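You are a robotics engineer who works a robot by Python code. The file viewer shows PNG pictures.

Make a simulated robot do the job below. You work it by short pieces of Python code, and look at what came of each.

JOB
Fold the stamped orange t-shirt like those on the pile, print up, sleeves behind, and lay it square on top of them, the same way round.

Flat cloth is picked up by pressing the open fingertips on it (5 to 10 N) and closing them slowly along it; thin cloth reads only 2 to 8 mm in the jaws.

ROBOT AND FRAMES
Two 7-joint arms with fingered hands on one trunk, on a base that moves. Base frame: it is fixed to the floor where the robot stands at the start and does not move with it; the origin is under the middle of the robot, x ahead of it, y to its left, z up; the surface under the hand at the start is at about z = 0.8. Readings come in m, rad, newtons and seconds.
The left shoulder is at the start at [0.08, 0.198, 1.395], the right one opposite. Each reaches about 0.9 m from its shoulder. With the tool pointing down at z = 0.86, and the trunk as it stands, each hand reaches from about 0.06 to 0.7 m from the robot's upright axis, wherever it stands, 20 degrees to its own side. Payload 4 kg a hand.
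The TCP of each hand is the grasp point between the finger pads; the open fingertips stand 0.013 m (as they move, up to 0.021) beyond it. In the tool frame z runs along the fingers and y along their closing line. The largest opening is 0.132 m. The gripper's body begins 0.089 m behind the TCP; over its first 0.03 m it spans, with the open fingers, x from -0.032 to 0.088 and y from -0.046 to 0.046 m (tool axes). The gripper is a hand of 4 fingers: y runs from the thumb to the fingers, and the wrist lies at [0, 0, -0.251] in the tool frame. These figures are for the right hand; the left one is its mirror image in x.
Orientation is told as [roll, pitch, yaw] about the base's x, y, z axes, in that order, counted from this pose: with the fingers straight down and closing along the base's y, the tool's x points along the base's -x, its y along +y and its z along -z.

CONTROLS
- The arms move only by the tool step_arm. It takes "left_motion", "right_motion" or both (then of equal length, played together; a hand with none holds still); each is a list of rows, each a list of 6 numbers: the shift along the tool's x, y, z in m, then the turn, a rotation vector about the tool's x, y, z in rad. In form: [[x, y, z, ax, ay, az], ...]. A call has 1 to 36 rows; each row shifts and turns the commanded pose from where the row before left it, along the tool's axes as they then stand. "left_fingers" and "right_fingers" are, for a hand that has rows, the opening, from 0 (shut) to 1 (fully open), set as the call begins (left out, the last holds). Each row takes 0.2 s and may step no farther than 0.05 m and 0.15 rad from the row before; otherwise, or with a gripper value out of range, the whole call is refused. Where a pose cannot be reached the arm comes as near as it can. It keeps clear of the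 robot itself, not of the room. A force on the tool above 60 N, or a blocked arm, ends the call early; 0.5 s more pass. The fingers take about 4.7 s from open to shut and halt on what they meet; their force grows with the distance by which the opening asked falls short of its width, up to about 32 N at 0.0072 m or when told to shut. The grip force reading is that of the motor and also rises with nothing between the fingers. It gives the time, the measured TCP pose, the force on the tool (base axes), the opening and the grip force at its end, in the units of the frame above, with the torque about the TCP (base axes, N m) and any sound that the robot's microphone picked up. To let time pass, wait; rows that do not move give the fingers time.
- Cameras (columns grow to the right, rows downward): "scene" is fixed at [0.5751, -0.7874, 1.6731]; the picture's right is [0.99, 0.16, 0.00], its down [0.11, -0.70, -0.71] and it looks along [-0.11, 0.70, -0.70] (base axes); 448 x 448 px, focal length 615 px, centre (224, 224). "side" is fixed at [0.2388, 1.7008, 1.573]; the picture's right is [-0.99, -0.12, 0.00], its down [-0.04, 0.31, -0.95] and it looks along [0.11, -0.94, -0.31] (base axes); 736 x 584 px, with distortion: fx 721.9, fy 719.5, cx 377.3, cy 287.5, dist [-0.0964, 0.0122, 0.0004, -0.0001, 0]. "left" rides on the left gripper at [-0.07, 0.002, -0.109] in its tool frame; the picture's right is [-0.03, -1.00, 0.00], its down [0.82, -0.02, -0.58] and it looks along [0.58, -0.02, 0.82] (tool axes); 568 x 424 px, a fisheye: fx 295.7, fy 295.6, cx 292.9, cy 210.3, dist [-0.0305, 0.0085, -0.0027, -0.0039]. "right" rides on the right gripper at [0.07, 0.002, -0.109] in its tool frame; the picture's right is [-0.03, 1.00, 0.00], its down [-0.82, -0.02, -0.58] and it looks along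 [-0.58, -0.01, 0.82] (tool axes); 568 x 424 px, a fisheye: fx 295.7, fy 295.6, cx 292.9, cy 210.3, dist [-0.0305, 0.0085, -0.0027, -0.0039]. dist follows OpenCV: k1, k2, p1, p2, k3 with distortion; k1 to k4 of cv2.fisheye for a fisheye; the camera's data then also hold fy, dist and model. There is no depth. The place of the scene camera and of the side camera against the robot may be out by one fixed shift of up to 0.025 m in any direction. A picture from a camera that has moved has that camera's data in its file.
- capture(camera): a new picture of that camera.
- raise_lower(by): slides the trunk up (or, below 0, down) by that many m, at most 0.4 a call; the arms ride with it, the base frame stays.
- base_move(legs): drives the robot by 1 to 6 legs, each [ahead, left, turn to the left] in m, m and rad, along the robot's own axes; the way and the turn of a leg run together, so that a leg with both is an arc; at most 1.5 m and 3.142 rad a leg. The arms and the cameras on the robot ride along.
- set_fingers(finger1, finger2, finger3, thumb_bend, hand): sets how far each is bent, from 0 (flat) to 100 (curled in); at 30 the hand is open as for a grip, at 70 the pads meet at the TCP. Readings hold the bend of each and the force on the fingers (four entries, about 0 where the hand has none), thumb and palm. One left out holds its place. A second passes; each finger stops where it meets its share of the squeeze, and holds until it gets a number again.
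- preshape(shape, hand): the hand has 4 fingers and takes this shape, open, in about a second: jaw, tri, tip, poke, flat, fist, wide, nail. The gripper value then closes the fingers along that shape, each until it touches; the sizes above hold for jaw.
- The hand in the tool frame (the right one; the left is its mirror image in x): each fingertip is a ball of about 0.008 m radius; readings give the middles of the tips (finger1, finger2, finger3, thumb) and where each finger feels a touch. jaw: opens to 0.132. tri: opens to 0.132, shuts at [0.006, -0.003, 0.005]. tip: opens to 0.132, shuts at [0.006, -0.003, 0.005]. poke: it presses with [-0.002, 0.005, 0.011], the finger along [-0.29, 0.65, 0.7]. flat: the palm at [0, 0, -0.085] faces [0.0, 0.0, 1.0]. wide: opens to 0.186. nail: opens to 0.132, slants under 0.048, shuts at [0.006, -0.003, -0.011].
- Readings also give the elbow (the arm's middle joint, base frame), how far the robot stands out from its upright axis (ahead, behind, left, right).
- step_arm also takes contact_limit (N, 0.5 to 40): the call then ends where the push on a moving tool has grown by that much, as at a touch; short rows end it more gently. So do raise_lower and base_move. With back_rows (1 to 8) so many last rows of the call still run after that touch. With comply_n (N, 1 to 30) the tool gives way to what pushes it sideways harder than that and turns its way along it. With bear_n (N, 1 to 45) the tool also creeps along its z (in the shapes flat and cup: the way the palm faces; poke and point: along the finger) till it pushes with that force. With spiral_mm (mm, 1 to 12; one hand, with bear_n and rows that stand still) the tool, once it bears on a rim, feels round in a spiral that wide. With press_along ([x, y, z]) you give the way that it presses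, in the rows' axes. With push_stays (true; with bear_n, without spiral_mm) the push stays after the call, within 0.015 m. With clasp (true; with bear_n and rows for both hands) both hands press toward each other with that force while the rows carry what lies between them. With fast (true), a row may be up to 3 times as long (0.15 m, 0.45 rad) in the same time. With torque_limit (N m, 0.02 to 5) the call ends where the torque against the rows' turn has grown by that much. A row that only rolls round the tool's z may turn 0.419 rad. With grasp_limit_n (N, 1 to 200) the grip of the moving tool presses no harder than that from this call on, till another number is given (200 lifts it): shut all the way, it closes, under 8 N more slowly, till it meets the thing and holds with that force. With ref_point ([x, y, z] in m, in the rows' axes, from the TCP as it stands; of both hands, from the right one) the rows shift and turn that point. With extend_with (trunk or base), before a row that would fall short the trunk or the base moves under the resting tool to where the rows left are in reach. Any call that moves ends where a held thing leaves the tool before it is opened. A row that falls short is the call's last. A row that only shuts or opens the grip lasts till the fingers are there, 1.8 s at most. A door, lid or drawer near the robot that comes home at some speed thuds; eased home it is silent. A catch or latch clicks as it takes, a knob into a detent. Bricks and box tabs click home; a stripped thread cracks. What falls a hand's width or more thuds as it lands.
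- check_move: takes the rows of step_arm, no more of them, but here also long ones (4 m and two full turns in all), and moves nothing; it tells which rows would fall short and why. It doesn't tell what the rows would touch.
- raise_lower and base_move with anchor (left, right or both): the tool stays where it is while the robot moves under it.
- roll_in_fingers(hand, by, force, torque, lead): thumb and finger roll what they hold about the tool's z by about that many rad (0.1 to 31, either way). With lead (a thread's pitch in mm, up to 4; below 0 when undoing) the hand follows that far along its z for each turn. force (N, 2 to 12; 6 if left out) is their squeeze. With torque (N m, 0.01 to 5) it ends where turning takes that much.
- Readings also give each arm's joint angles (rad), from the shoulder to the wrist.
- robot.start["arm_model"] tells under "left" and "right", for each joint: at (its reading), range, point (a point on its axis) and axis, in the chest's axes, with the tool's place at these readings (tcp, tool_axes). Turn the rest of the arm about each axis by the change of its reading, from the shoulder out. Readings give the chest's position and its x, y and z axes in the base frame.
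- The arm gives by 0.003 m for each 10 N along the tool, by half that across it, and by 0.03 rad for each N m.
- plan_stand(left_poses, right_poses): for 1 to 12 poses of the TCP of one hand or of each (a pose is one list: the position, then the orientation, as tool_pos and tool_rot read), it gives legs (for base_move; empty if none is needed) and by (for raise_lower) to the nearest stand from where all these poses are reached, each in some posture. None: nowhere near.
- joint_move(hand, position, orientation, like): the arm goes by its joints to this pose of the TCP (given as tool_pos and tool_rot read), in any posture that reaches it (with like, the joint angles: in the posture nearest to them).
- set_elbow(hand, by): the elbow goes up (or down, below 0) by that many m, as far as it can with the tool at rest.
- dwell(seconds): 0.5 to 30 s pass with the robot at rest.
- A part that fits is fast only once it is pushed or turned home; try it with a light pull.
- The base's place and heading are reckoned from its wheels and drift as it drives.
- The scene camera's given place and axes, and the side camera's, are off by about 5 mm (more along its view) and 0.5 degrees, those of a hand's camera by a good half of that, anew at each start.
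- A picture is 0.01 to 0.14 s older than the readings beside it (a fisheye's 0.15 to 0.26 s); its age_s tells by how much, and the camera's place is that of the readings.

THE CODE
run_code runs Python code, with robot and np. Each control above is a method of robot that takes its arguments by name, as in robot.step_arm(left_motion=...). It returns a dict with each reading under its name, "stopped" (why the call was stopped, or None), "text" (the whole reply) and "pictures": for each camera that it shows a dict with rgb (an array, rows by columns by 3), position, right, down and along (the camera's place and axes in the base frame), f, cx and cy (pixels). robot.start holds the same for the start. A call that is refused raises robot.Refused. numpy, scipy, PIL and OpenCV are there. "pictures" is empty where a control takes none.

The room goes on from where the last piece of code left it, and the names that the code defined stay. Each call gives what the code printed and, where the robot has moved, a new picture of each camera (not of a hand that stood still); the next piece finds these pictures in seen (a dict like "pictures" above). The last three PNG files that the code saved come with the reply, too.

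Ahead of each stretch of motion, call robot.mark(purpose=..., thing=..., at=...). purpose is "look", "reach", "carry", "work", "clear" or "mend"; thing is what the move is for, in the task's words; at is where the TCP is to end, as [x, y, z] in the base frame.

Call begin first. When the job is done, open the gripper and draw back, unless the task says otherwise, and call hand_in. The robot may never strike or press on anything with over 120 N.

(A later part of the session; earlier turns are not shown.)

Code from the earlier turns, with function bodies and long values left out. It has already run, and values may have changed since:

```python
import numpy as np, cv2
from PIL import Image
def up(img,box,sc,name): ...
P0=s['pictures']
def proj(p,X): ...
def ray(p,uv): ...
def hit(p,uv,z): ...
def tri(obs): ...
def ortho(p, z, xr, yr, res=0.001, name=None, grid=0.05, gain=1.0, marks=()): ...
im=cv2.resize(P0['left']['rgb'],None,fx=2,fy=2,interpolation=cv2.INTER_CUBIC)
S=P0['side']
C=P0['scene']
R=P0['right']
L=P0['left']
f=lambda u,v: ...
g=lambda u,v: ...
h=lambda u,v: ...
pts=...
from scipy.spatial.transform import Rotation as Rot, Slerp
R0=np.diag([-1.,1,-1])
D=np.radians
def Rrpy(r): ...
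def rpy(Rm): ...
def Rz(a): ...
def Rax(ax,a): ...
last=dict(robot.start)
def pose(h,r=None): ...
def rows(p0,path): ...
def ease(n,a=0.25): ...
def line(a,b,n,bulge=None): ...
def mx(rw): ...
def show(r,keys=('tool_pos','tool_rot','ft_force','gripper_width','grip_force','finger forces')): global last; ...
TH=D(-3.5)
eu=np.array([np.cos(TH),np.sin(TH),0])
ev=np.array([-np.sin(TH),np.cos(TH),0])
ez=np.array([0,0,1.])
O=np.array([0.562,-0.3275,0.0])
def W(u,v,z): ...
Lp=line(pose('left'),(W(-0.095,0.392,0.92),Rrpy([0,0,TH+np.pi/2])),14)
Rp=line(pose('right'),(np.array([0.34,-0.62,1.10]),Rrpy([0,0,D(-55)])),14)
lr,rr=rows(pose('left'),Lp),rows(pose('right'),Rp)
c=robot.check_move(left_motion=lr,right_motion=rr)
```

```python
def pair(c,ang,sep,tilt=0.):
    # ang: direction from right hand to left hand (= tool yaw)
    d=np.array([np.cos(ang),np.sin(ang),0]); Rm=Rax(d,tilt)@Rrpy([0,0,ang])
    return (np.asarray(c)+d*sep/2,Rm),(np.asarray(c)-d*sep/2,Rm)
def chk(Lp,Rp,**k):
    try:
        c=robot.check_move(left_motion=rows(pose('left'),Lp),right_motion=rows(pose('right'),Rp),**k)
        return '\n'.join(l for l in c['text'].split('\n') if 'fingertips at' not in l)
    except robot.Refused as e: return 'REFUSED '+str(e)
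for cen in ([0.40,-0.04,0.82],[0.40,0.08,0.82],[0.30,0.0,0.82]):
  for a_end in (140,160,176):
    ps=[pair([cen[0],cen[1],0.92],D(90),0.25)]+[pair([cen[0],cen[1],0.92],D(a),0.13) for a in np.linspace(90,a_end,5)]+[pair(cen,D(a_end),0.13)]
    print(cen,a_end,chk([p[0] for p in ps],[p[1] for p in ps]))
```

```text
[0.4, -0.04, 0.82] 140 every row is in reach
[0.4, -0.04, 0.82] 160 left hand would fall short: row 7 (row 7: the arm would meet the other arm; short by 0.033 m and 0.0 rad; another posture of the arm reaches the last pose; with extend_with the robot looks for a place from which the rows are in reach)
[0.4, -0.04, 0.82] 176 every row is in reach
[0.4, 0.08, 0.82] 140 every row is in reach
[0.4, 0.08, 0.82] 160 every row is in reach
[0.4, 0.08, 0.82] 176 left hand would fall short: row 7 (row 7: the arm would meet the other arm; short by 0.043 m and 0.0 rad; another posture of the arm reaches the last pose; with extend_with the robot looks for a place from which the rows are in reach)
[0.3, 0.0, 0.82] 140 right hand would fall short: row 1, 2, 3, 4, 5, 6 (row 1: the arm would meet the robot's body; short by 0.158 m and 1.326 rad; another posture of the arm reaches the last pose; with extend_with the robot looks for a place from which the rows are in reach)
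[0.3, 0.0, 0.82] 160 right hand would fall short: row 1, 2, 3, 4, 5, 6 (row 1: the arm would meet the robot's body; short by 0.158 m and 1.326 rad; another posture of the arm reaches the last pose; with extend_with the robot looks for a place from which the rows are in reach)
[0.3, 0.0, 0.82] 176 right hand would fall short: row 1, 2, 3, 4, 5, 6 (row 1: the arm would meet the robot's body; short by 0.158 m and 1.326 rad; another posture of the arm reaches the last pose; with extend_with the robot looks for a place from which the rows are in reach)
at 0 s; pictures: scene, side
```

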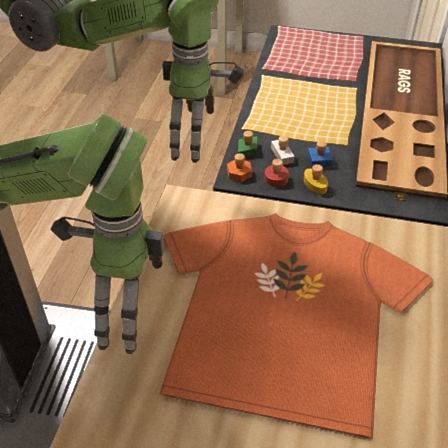

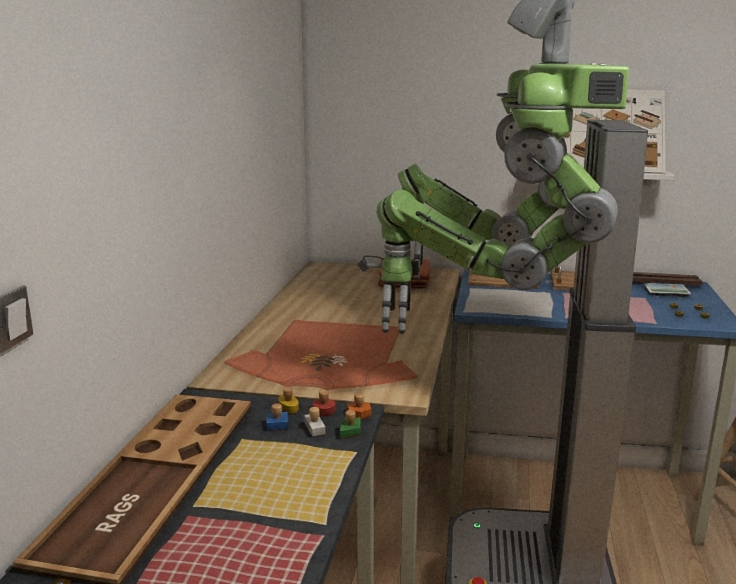

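```python
robot.mark(purpose="look",thing="the pile of folded t-shirts",at=[0.34,-0.62,1.10])
r=show(robot.step_arm(left_motion=lr,right_motion=rr,left_fingers=0.36))
print(r['text'])
P1={c:robot.capture(camera=c)['pictures'][c] for c in('right','left','side','scene')}
up(P1['right']['rgb'],(150,80,430,340),4,'a.png')
```

```text
t 4.0 stopped None
left {'tool_pos': [0.4903, 0.07, 0.9209], 'tool_rot': [0.002, -0.002, 1.508], 'ft_force': [-2.9, -0.5, 1.9], 'gripper_width': 0.0468, 'grip_force': 0.0, 'finger forces': [0.0, 0.0, 0.0, 0.1, 0.1, 0.0]}
right {'tool_pos': [0.3386, -0.6197, 1.101], 'tool_rot': [0.002, 0.0, -0.96], 'ft_force': [0.6, -1.4, -0.5], 'gripper_width': 0.132, 'grip_force': 0.0, 'finger forces': [0.0, 0.0, 0.0, 0.0, 0.0, 0.0]}
chest [0.0025, -0.002, 1.3919] base [0.0032, -0.0011, -0.002]
time: 4.0
left_tool_pos: [0.4903, 0.07, 0.9209]
left_tool_rot: [0.002, -0.002, 1.508]
left_ft_force: [-2.9, -0.5, 1.9]
left_moment: [0.28, -0.46, 0.1]
left_gripper_width: 0.0468
left_grip_force: 0.0
left_shape: jaw
left_bend: [56.0, 56.0, 56.0, 56.0]
left_finger forces: [0.0, 0.0, 0.0, 0.1, 0.1, 0.0]
left_fingertips: [[-0.0181, 0.032, 0.0049], [0.018, 0.0322, 0.0053], [0.0182, -0.0319, 0.0052], [-0.0182, -0.0322, 0.0044]]
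left_joint angles: [-0.3, -0.019, 0.663, 1.246, 2.215, 2.423, -0.689]
left_elbow: [0.201, 0.16, 1.112]
right_tool_pos: [0.3386, -0.6197, 1.101]
right_tool_rot: [0.002, 0.0, -0.96]
right_ft_force: [0.6, -1.4, -0.5]
right_moment: [0.15, 0.19, 0.03]
right_gripper_width: 0.132
right_grip_force: 0.0
right_shape: jaw
right_bend: [30.0, 30.0, 30.0, 30.0]
right_finger forces: [0.0, 0.0, 0.0, 0.0, 0.0, 0.0]
right_fingertips: [[0.0175, 0.0743, 0.0046], [-0.0184, 0.0738, 0.0057], [-0.0175, -0.0734, 0.0053], [0.0179, -0.0741, 0.0052]]
right_joint angles: [1.025, 0.182, 1.401, 0.398, 2.072, 2.611, 0.435]
right_elbow: [0.183, -0.367, 1.265]
left joints allow a turn about the tool's z of: [2.443, -3.84]
right joints allow a turn about the tool's z of: [2.793, -3.665]
trunk travel left (down, up): [-0.804, 0.036]
robot x, y, heading: [0.0032, -0.0011, -0.002]
stands out: [0.56, 0.28, 0.28, 0.69]
chest position: [0.0025, -0.002, 1.3919]
chest axes: [[1.0, 0.0, -0.0018], [0.0, 1.0, 0.0014], [0.0018, -0.0014, 1.0]]
at 4 s; pictures: scene, right, left, side, a.png
```

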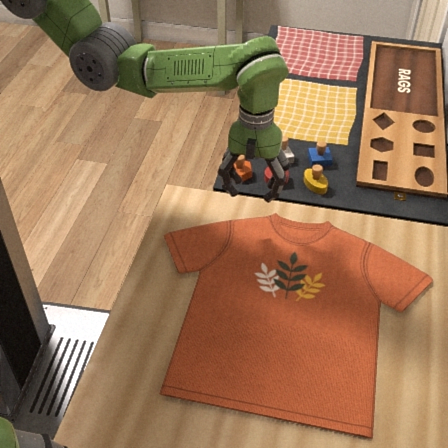

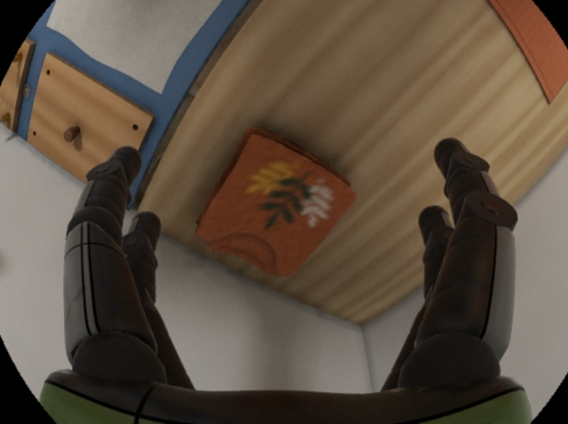

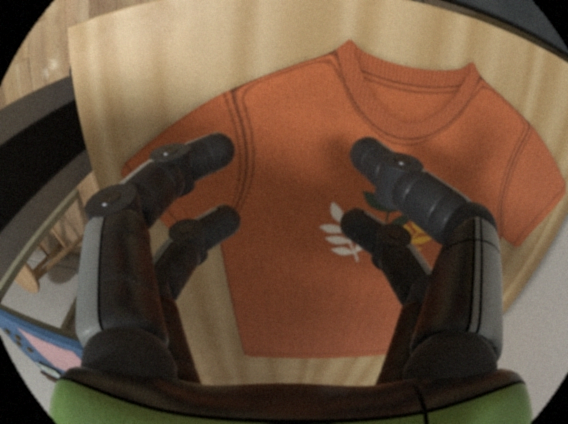

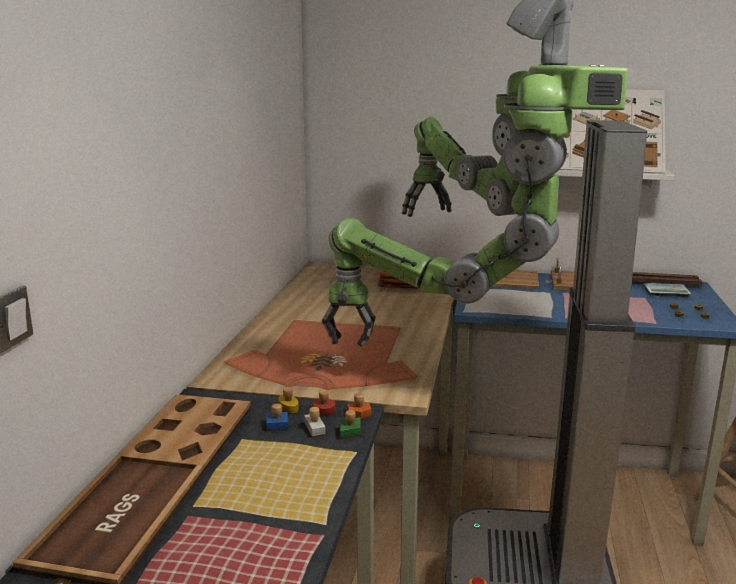

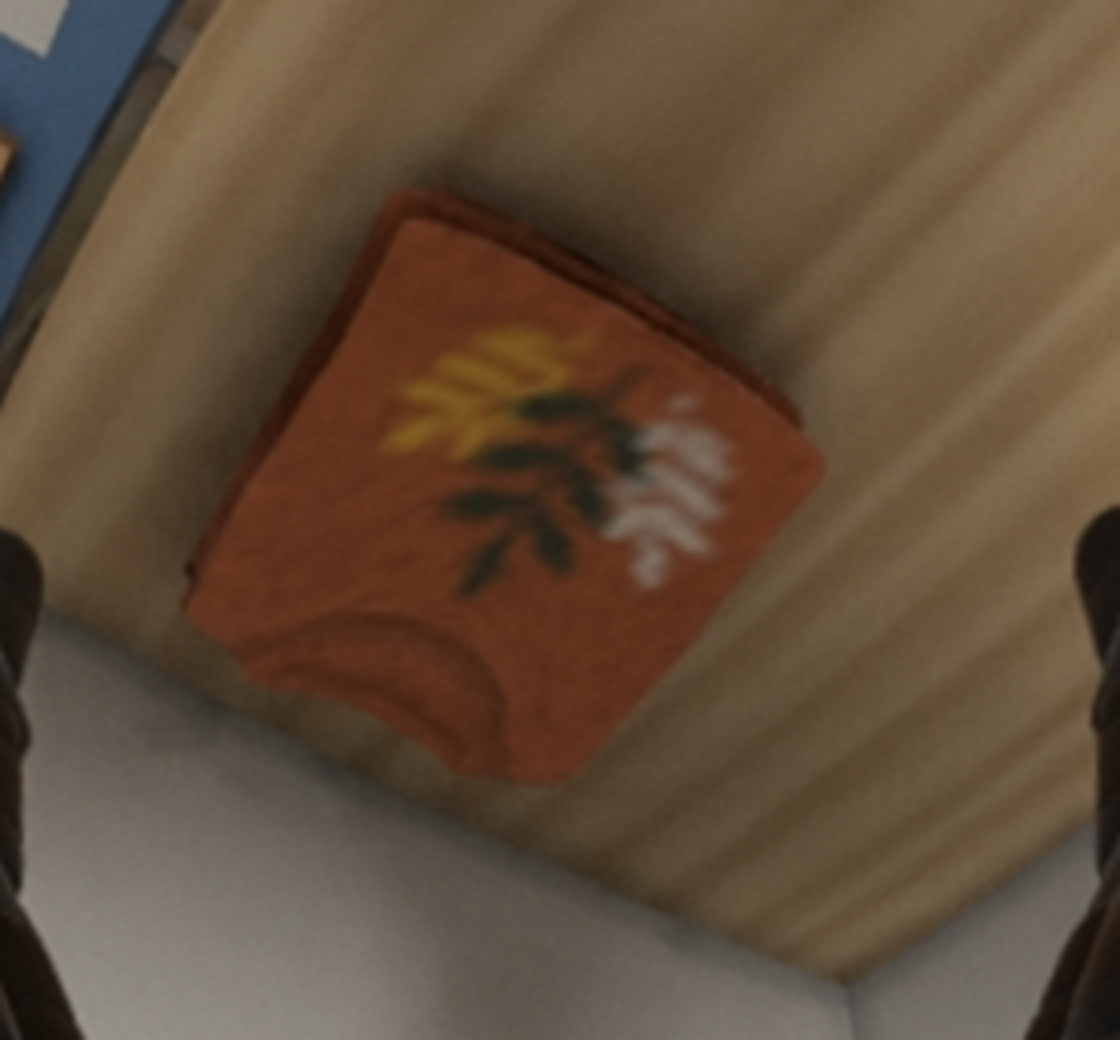

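```python
R1=P1['right']; q=lambda u,v:(150+u/4,80+v/4)
print('corner far-fold',tri([(R1,q(826,462)),(R,(66/2,467/2))]))
print('white tip',tri([(R1,q(645,585)),(R,(12/2,451/2))]))
print('bottom corner', hit(R,(88/2,437/2),0.81),hit(R,(25/2,256/2),0.81))
for z in (0.84,0.85,0.86):
    print(z,[hit(R1,q(*p),z)[:2] for p in [(408,218),(826,462),(565,785),(183,608),(272,688),(465,775)]])
    print('   green stem->tip',np.linalg.norm(hit(R1,q(640,368),z)-hit(R1,q(460,597),z)),'neck',np.linalg.norm(hit(R1,q(272,688),z)-hit(R1,q(465,775),z)))
print('flat green',np.linalg.norm(hit(C,g(512,450),0.803)-hit(C,g(541,286),0.803)))
a=ortho(R1,0.852,(0.25,0.6),(-1.02,-0.66),res=0.0004,name='a.png',gain=1.7)
b=ortho(P1['left'],0.803,(0.28,0.88),(-0.38,0.2),res=0.0006,name='b.png',gain=1.3,marks=[W(-0.095,0.392,0)])
up(P1['side']['rgb'],(350,240,470,310),8,'c.png')
```

```text
corner far-fold (array([ 0.497, -0.696,  0.863]), [0.0015365212221456139, 0.001536521222145809])
white tip (array([ 0.478, -0.775,  0.865]), [0.00431885595707924, 0.004318855957079351])
bottom corner [ 0.509 -0.721  0.81 ] [ 0.337 -0.712  0.81 ]
0.84 [array([ 0.331, -0.707]), array([ 0.509, -0.705]), array([ 0.525, -0.907]), array([ 0.332, -0.909]), array([ 0.384, -0.928]), array([ 0.483, -0.928])]
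   green stem->tip 0.12462983467709234 neck 0.09859067768393916
0.85 [array([ 0.33 , -0.704]), array([ 0.503, -0.701]), array([ 0.519, -0.898]), array([ 0.331, -0.899]), array([ 0.382, -0.918]), array([ 0.478, -0.918])]
   green stem->tip 0.12125233238232008 neck 0.09591884360036357
0.86 [array([ 0.329, -0.7  ]), array([ 0.498, -0.697]), array([ 0.513, -0.889]), array([ 0.331, -0.89 ]), array([ 0.38 , -0.909]), array([ 0.473, -0.908])]
   green stem->tip 0.11787483008754793 neck 0.09324700951678797
flat green 0.11626962851479636
at 4 s; pictures: a.png, b.png, c.png
```

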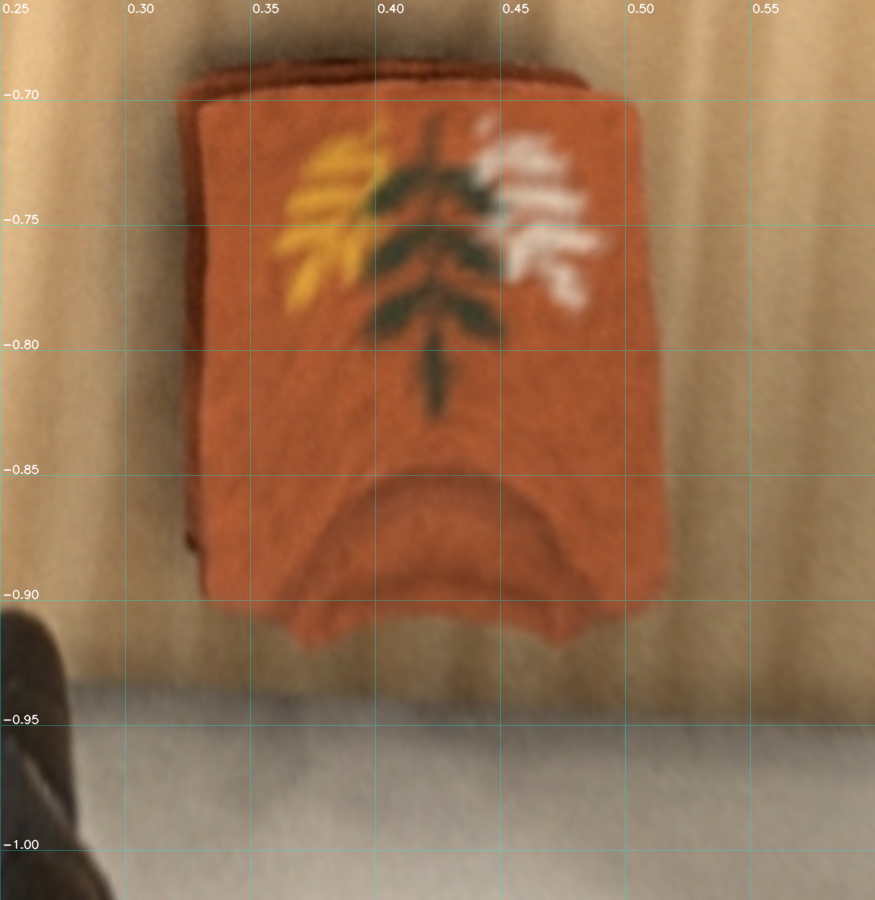

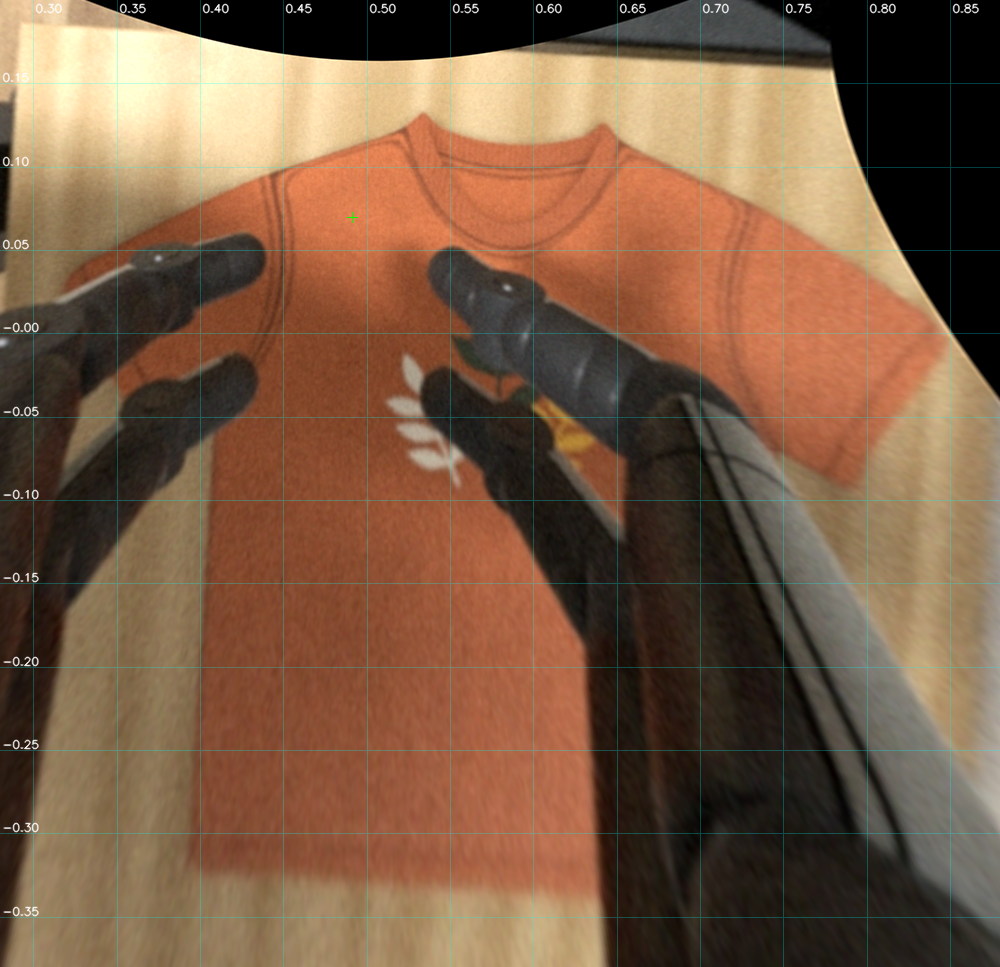

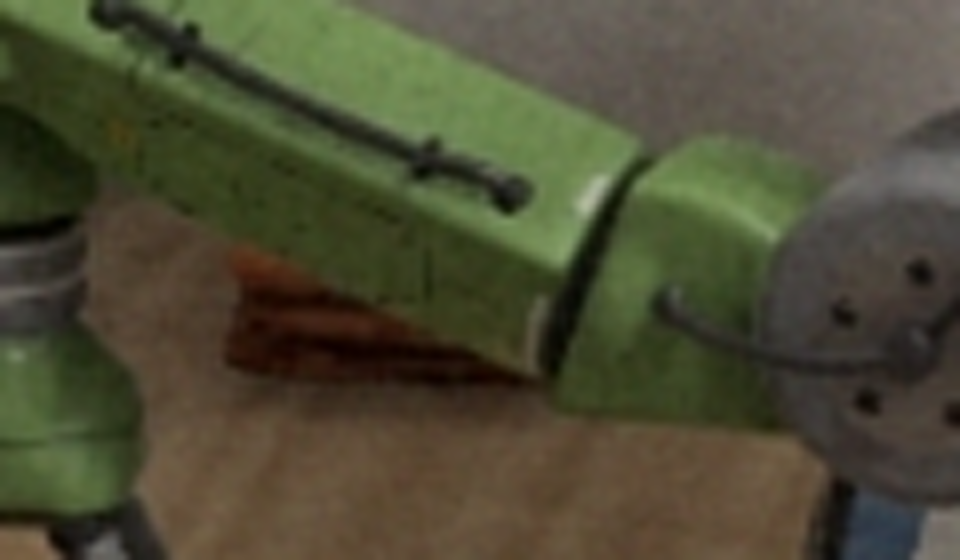

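```python
UF=0.089; Y90=Rrpy([0,0,TH+np.pi/2])
gl=W(-UF,0.397,0.826); gr=W(-UF,0.031,0.826)
n=24
Lp=line(pose('left'),(gl,Y90),n)
Rp=line(pose('right'),(gr,Y90),n,bulge=[0.02,0.04,0.04])
lr,rr=rows(pose('left'),Lp),rows(pose('right'),Rp); print(mx(lr),mx(rr)); t=chk(Lp,Rp); print(t)
if t.startswith('every'):
    robot.mark(purpose="reach",thing="orange t-shirt, near fold line at shoulder and hem",at=[float(x) for x in gr])
    r=show(robot.step_arm(left_motion=lr,right_motion=rr,right_fingers=0.36))
    print(r['left_joint angles'],r['right_joint angles'],r['left_elbow'],r['right_elbow'])
```

```text
(np.float64(0.004961339290642758), np.float64(0.00017208465526976382)) (np.float64(0.025697987603809008), np.float64(0.128630737091252))
every row is in reach
t 9.9 stopped None
left {'tool_pos': [0.4973, 0.0744, 0.8268], 'tool_rot': [0.002, -0.002, 1.508], 'ft_force': [-2.5, -1.4, 1.0], 'gripper_width': 0.0468, 'grip_force': 0.1, 'finger forces': [0.1, 0.0, 0.0, 0.0, 0.0, 0.0]}
right {'tool_pos': [0.4757, -0.2913, 0.8259], 'tool_rot': [0.005, 0.0, 1.511], 'ft_force': [-0.2, 2.6, 0.9], 'gripper_width': 0.0468, 'grip_force': 0.0, 'finger forces': [0.1, 0.1, 0.1, 0.0, 0.0, 0.0]}
chest [0.0029, -0.0007, 1.393] base [0.0032, -0.0011, -0.002]
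[-0.288, 0.082, 0.424, 1.127, 2.478, 2.0, -0.436] [0.232, -0.258, 1.084, 0.649, 2.587, 1.782, -0.726] [0.201, 0.162, 1.0959] [0.182, -0.222, 1.143]
at 10 s; pictures: scene, right, left, side
```

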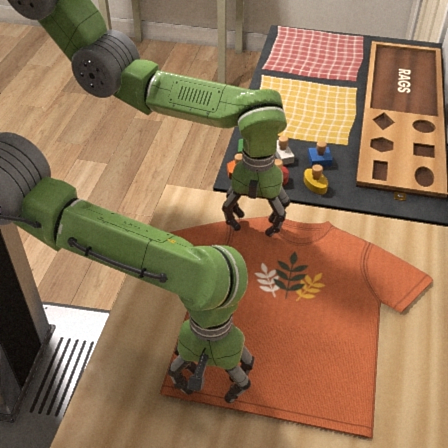

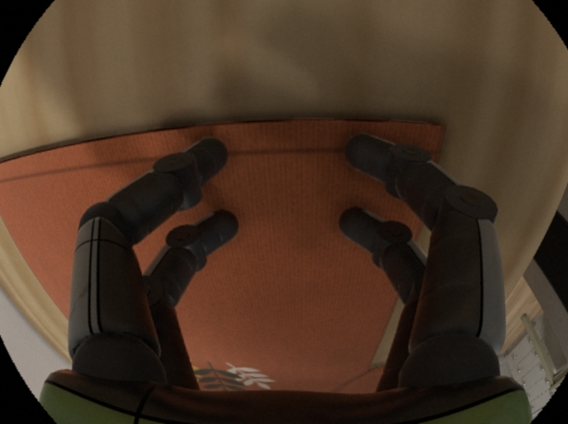

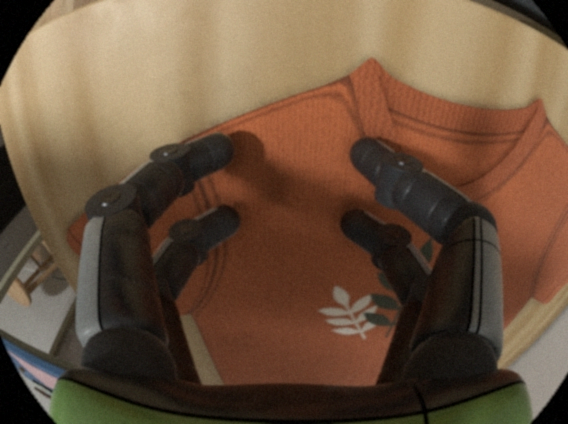

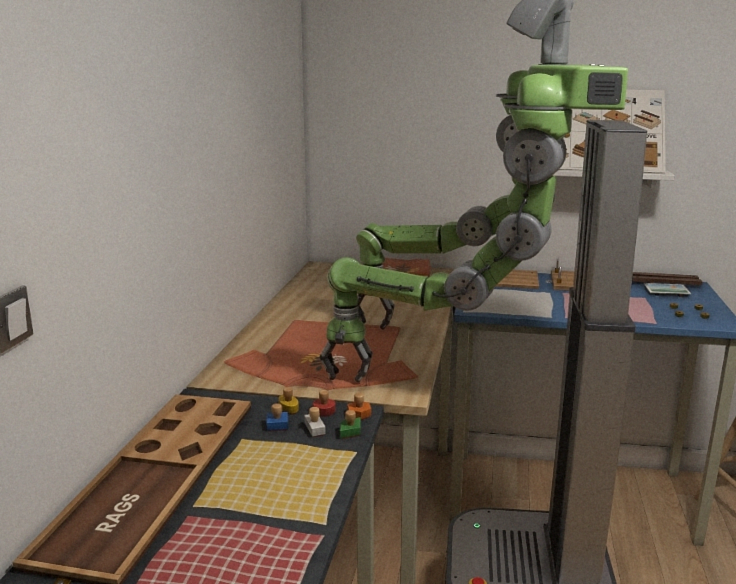

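```python
def tips(h,r=None):
    r=r or last; p,Rm=pose(h,r); return [p+Rm@np.array(t) for t in r[h+'_fingertips']]
P2=dict(seen)
a=ortho(P2['left'],0.803,(0.38,0.66),(-0.05,0.17),res=0.0004,name='a.png',gain=1.5,marks=tips('left'))
b=ortho(P2['right'],0.803,(0.36,0.64),(-0.37,-0.15),res=0.0004,name='b.png',gain=1.7,marks=tips('right'))
print('neck tip',tri([(P2['left'],(372,58)),(P1['left'],(351,39))]))
print('hem corner',tri([(P2['right'],(445,124)),(R,(523/2,251/2))]))
```

```text
neck tip (array([0.534, 0.133, 0.802]), [0.0008134733759664693, 0.0008134733759664553])
hem corner (array([ 0.395, -0.317,  0.803]), [0.0013270841928275017, 0.0013270841928275181])
at 10 s; pictures: a.png, b.png
```

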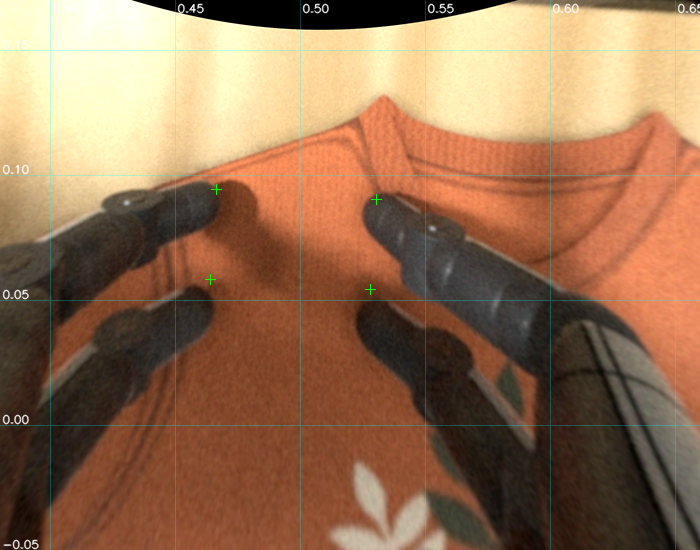

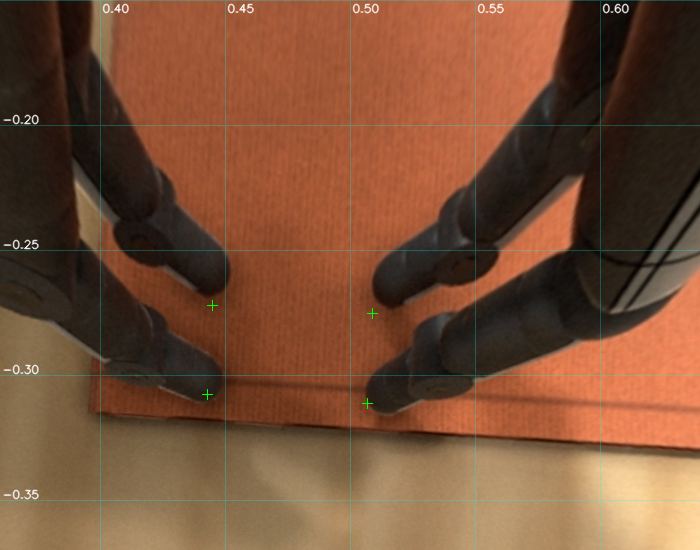

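```python
Z=[0.]*6
robot.mark(purpose="reach",thing="orange t-shirt, press and pinch the near fold line",at=[float(gr[0]),float(gr[1]),0.815])
dn=[[0,0,0.004,0,0,0]]*2+[Z]*6
r=show(robot.step_arm(left_motion=dn,right_motion=dn,bear_n=7))
print(r['text'])
```

```text
t 12.0 stopped None
left {'tool_pos': [0.4977, 0.0735, 0.8163], 'tool_rot': [0.0, 0.002, 1.508], 'ft_force': [-3.2, -2.0, 7.1], 'gripper_width': 0.0472, 'grip_force': 0.1, 'finger forces': [0.1, 0.0, 0.0, 0.1, 0.0, 0.0]}
right {'tool_pos': [0.4758, -0.2916, 0.816], 'tool_rot': [0.003, 0.002, 1.51], 'ft_force': [-0.6, 1.9, 6.5], 'gripper_width': 0.0472, 'grip_force': 0.1, 'finger forces': [0.0, 0.0, 0.0, 0.0, 0.0, 0.0]}
chest [0.0011, -0.0006, 1.393] base [0.0032, -0.0011, -0.002]
time: 12.0
left_tool_pos: [0.4977, 0.0735, 0.8163]
left_tool_rot: [0.0, 0.002, 1.508]
left_ft_force: [-3.2, -2.0, 7.1]
left_mean force: [-2.93, -2.06, 6.22]
left_moment: [0.38, -0.6, -0.04]
left_gripper_width: 0.0472
left_grip_force: 0.1
left_shape: jaw
left_bend: [55.0, 55.0, 56.0, 56.0]
left_finger forces: [0.1, 0.0, 0.0, 0.1, 0.0, 0.0]
left_fingertips: [[-0.0181, 0.032, 0.0049], [0.018, 0.0322, 0.0053], [0.0182, -0.0319, 0.0052], [-0.0182, -0.0322, 0.0044]]
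left_joint angles: [-0.288, 0.101, 0.393, 1.105, 2.508, 1.95, -0.41]
left_elbow: [0.203, 0.161, 1.095]
right_tool_pos: [0.4758, -0.2916, 0.816]
right_tool_rot: [0.003, 0.002, 1.51]
right_ft_force: [-0.6, 1.9, 6.5]
right_mean force: [-0.39, 2.12, 6.59]
right_moment: [-0.34, -0.17, -0.15]
right_gripper_width: 0.0472
right_grip_force: 0.1
right_shape: jaw
right_bend: [56.0, 56.0, 56.0, 56.0]
right_finger forces: [0.0, 0.0, 0.0, 0.0, 0.0, 0.0]
right_fingertips: [[0.0183, 0.032, 0.0054], [-0.0176, 0.032, 0.0053], [-0.0179, -0.0323, 0.005], [0.018, -0.0323, 0.0046]]
right_joint angles: [0.23, -0.232, 1.044, 0.639, 2.601, 1.749, -0.709]
right_elbow: [0.185, -0.222, 1.14]
left joints allow a turn about the tool's z of: [2.618, -3.316]
right joints allow a turn about the tool's z of: [3.84, -2.269]
trunk travel left (down, up): [-0.804, 0.036]
robot x, y, heading: [0.0032, -0.0011, -0.002]
stands out: [0.57, 0.28, 0.28, 0.39]
chest position: [0.0011, -0.0006, 1.393]
chest axes: [[1.0, 0.0, -0.0007], [0.0, 1.0, 0.0004], [0.0007, -0.0004, 1.0]]
at 12 s; pictures: scene, right, left, side
```

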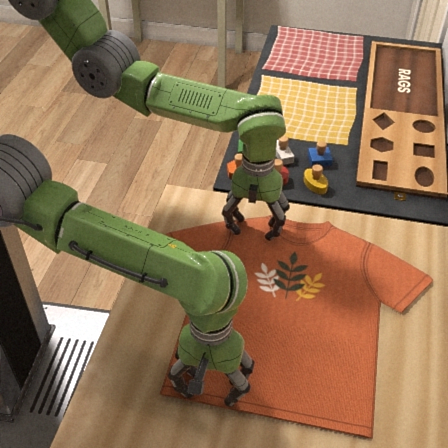

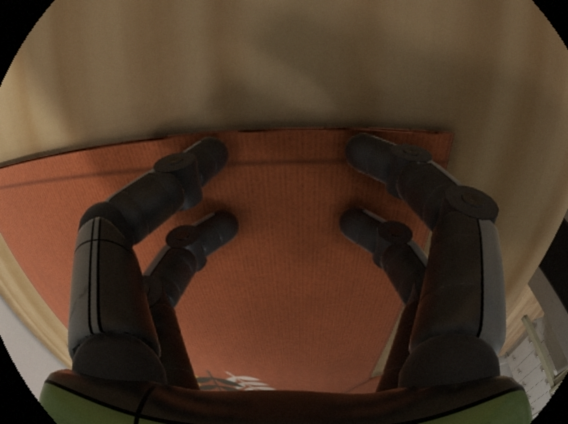

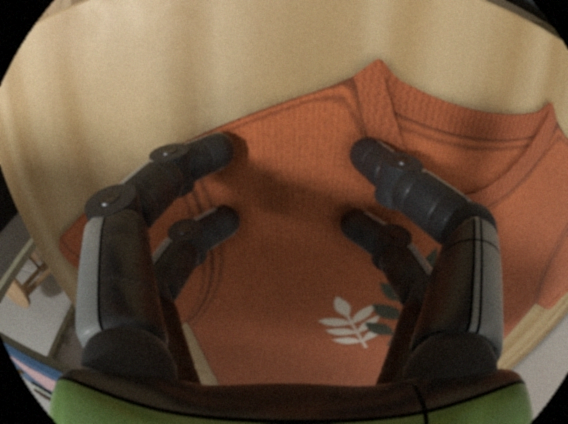

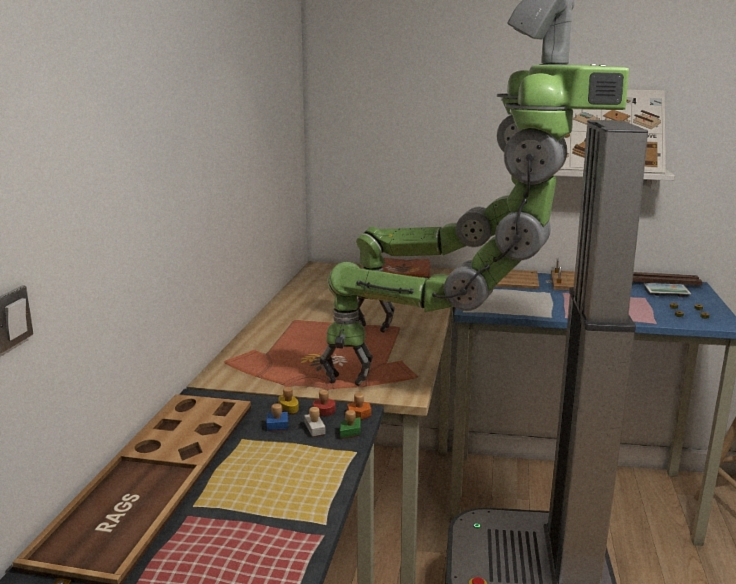

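```python
r=show(robot.step_arm(left_motion=[Z]*6,right_motion=[Z]*6,left_fingers=0,right_fingers=0,bear_n=7))
print(r['left_fingertips'],r['right_fingertips'])
```

```text
t 16.0 stopped None
left {'tool_pos': [0.4981, 0.0739, 0.8178], 'tool_rot': [-0.005, 0.004, 1.508], 'ft_force': [-2.9, -1.5, 6.9], 'gripper_width': 0.0, 'grip_force': 32.0, 'finger forces': [0.1, 0.0, 0.1, 0.0, 0.0, 0.1]}
right {'tool_pos': [0.4761, -0.2913, 0.8165], 'tool_rot': [0.002, -0.002, 1.51], 'ft_force': [0.5, 2.0, 7.2], 'gripper_width': 0.0024, 'grip_force': 32.0, 'finger forces': [0.0, 0.0, 0.0, 0.1, 0.1, 0.0]}
chest [0.0014, -0.0004, 1.393] base [0.0032, -0.0011, -0.002]
[[-0.0181, 0.0095, 0.0057], [0.018, 0.0098, 0.0054], [0.0181, -0.0076, 0.0052], [-0.0178, -0.007, 0.0062]] [[0.0185, 0.0092, 0.004], [-0.0181, 0.0082, 0.0051], [-0.0183, -0.0087, 0.0055], [0.0174, -0.0068, 0.0038]]
at 16 s; pictures: scene, right, left, side
```

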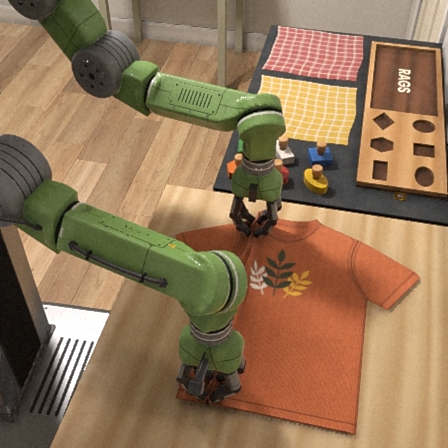

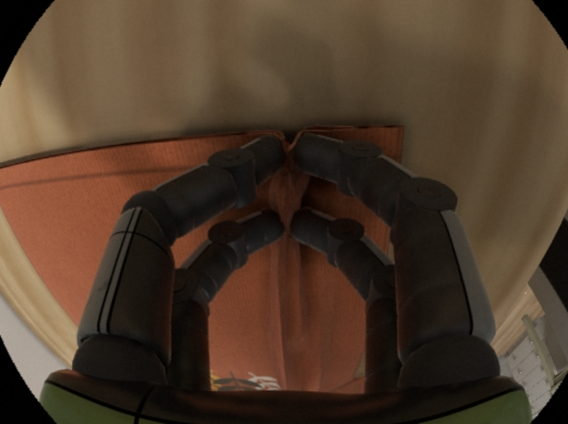

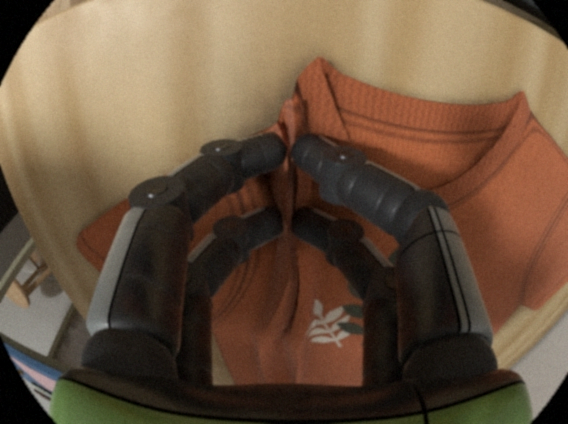

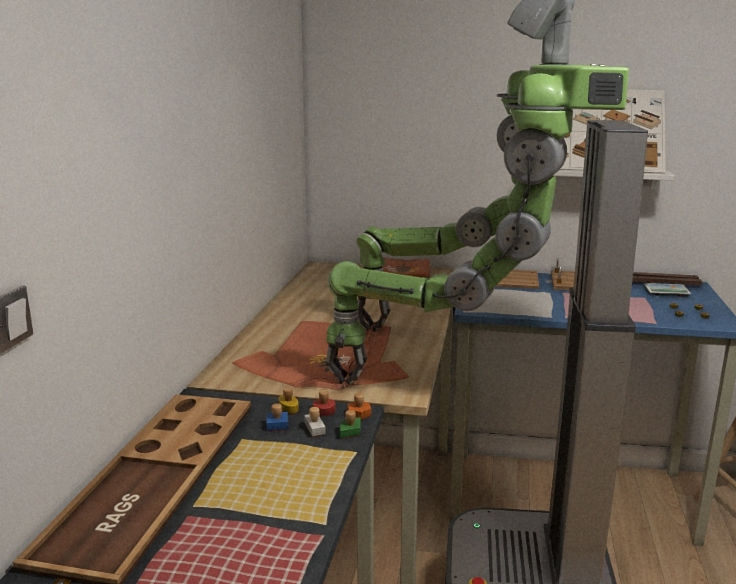

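```python
def zoom(c,box,sc,name,gain=1.6,P=None):
    P=P or seen
    x0,y0,x1,y1=box
    im=cv2.resize(P[c]['rgb'][y0:y1,x0:x1],None,fx=sc,fy=sc,interpolation=cv2.INTER_CUBIC).astype(float)
    im=255*(im/255)**(1/gain)
    Image.fromarray(np.clip(im,0,255).astype(np.uint8)).save(name)
zoom('right',(180,100,420,400),3.3,'a.png'); zoom('left',(170,40,410,400),2.8,'b.png'); zoom('scene',(150,190,448,448),3.5,'c.png',1.1)
```

```text
at 16 s; pictures: a.png, b.png, c.png
```

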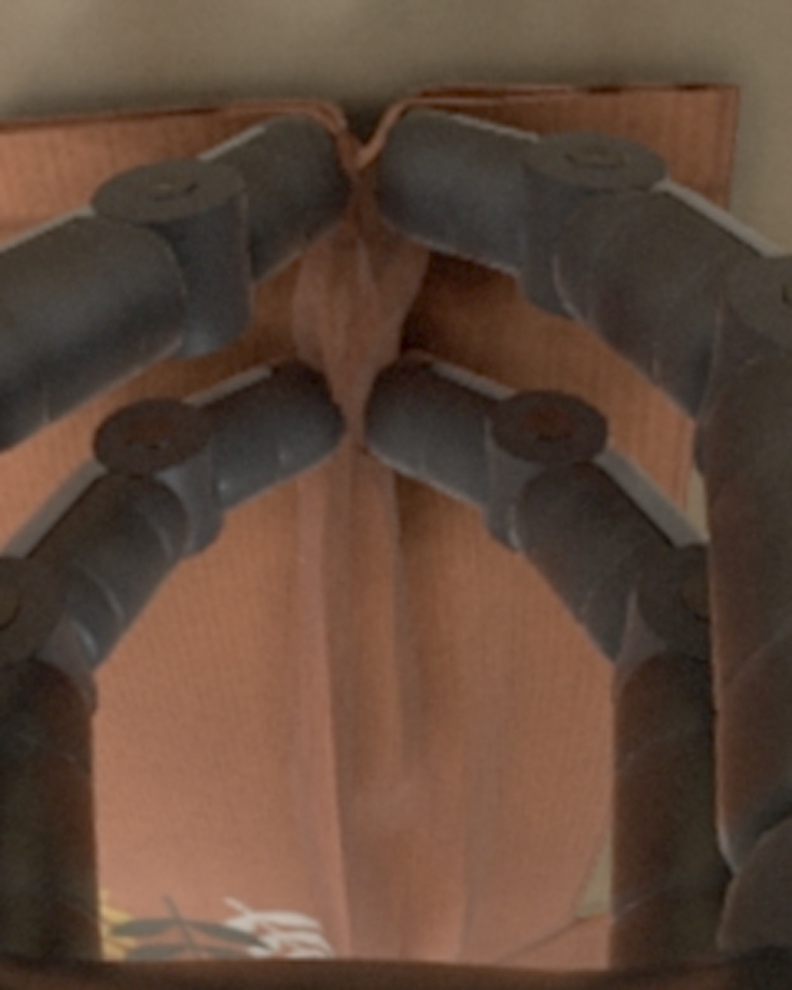

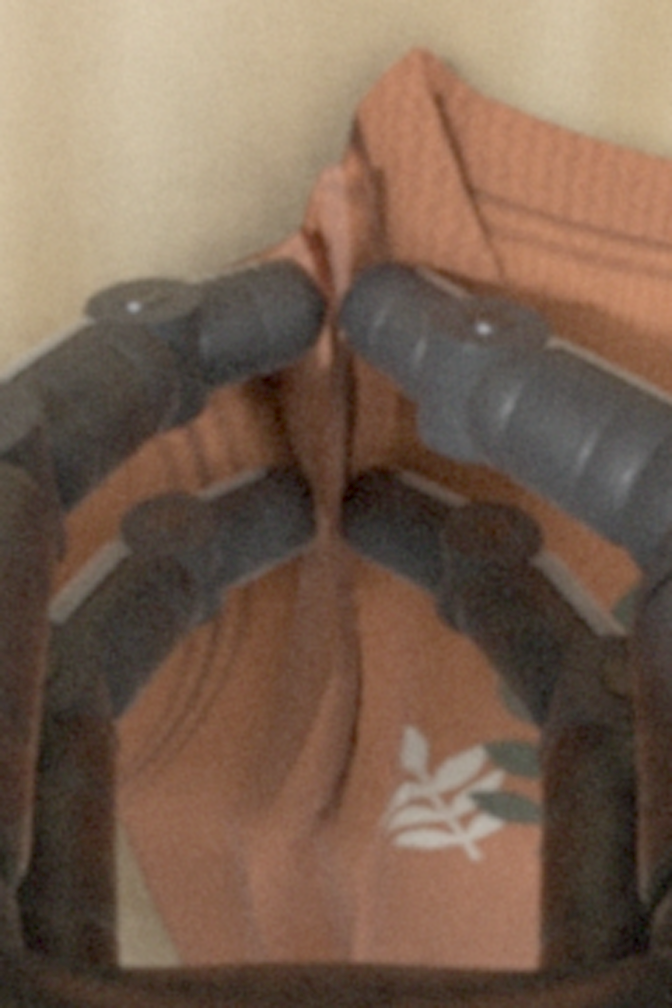

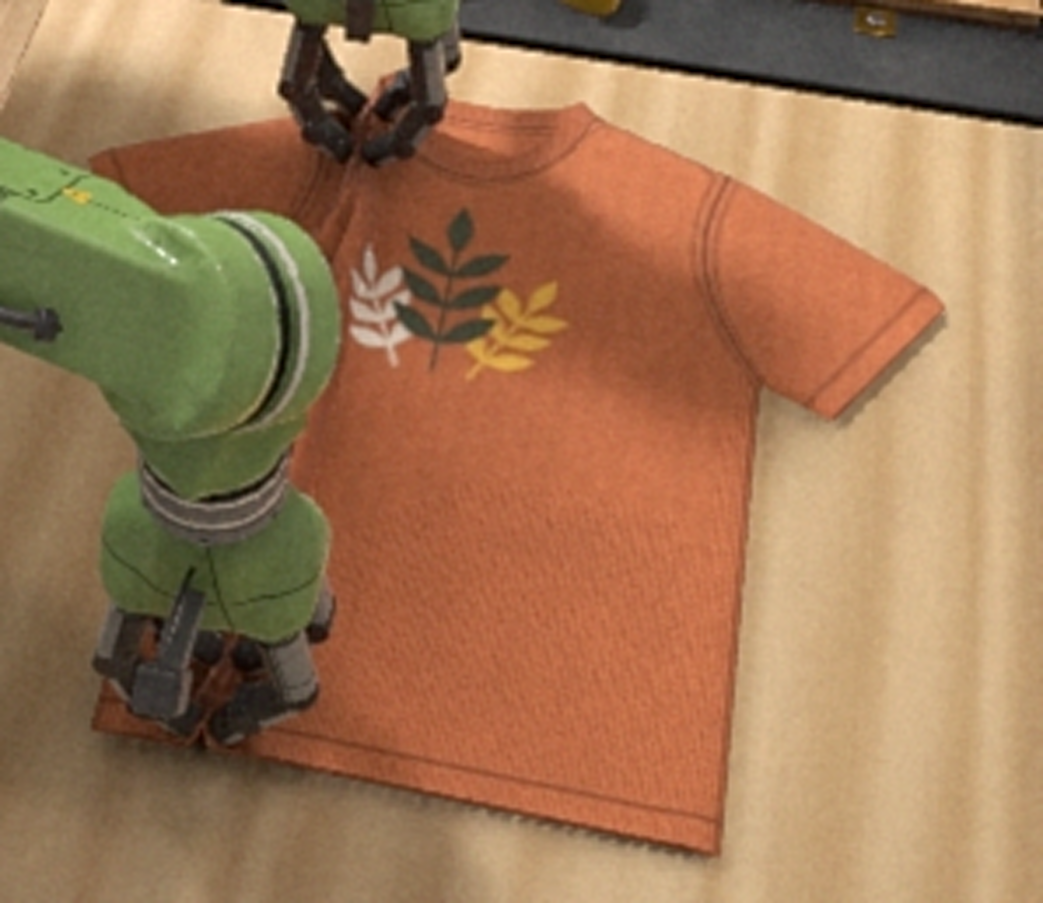

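```python
def uvz(p): d=np.asarray(p)-O; return np.array([d@eu,d@ev,p[2]])
print(uvz(pose('left')[0]),uvz(pose('right')[0]))
tl=W(0.005,0.399,0.99); tr=W(0.005,0.028,0.99); n=14
Lp=line(pose('left'),(tl,Y90),n,bulge=[-0.008,0,0.008]); Rp=line(pose('right'),(tr,Y90),n,bulge=[-0.008,0,0.008])
t=chk(Lp,Rp); print(t)
if t.startswith('every'):
    robot.mark(purpose="work",thing="orange t-shirt, fold the near side and sleeve behind",at=[float(x) for x in tr])
    r=show(robot.step_arm(left_motion=rows(pose('left'),Lp),right_motion=rows(pose('right'),Rp)))
```

```text
[-0.088  0.397  0.818] [-0.088  0.031  0.817]
every row is in reach
t 19.3 stopped None
left {'tool_pos': [0.5919, 0.0704, 0.9865], 'tool_rot': [0.002, 0.002, 1.517], 'ft_force': [-3.2, -1.9, 0.9], 'gripper_width': 0.0, 'grip_force': 31.9, 'finger forces': [0.1, 0.0, 0.0, 0.0, 0.1, 0.0]}
right {'tool_pos': [0.5687, -0.3, 0.9876], 'tool_rot': [0.005, 0.0, 1.512], 'ft_force': [0.1, 3.4, -0.2], 'gripper_width': 0.0024, 'grip_force': 32.4, 'finger forces': [0.1, 0.0, 0.0, 0.1, 0.0, 0.1]}
chest [0.0044, -0.0009, 1.393] base [0.0032, -0.0011, -0.002]
at 20 s; pictures: scene, right, left, side
```

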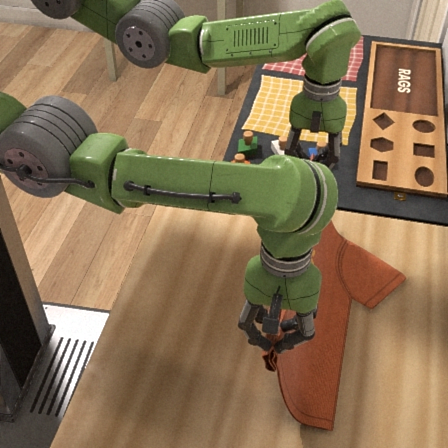

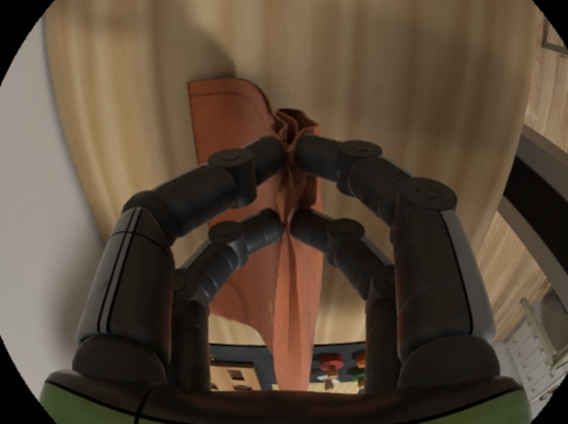

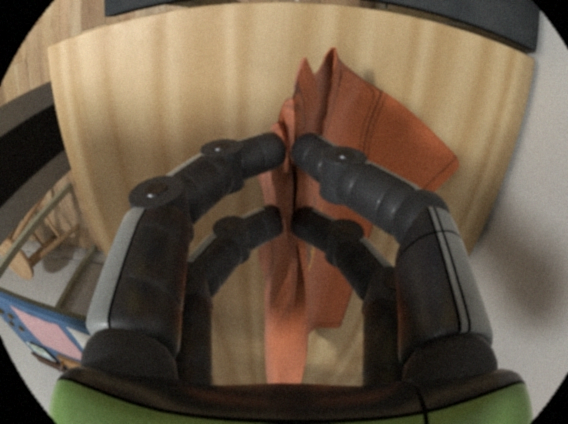

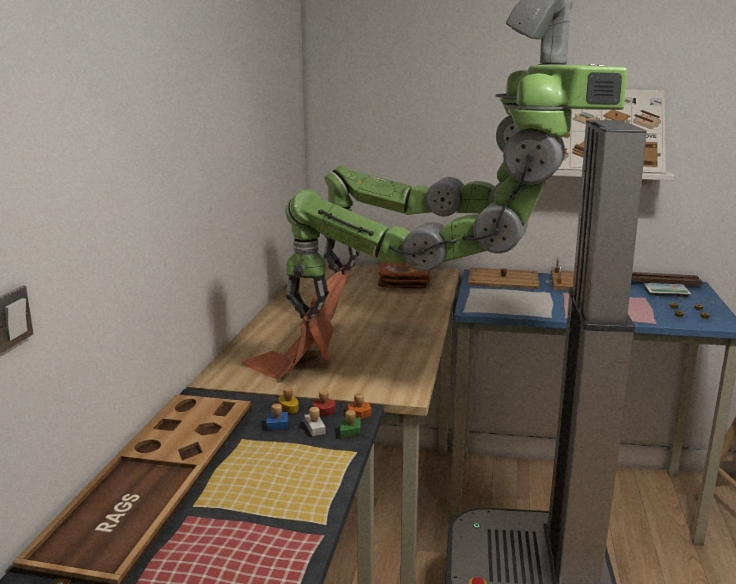

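```python
P3=dict(seen)
zoom('right',(170,60,400,400),3,'a.png'); zoom('left',(220,30,480,400),2.8,'b.png'); zoom('side',(230,240,440,400),5.5,'c.png',1.4)
```

```text
at 20 s; pictures: a.png, b.png, c.png
```

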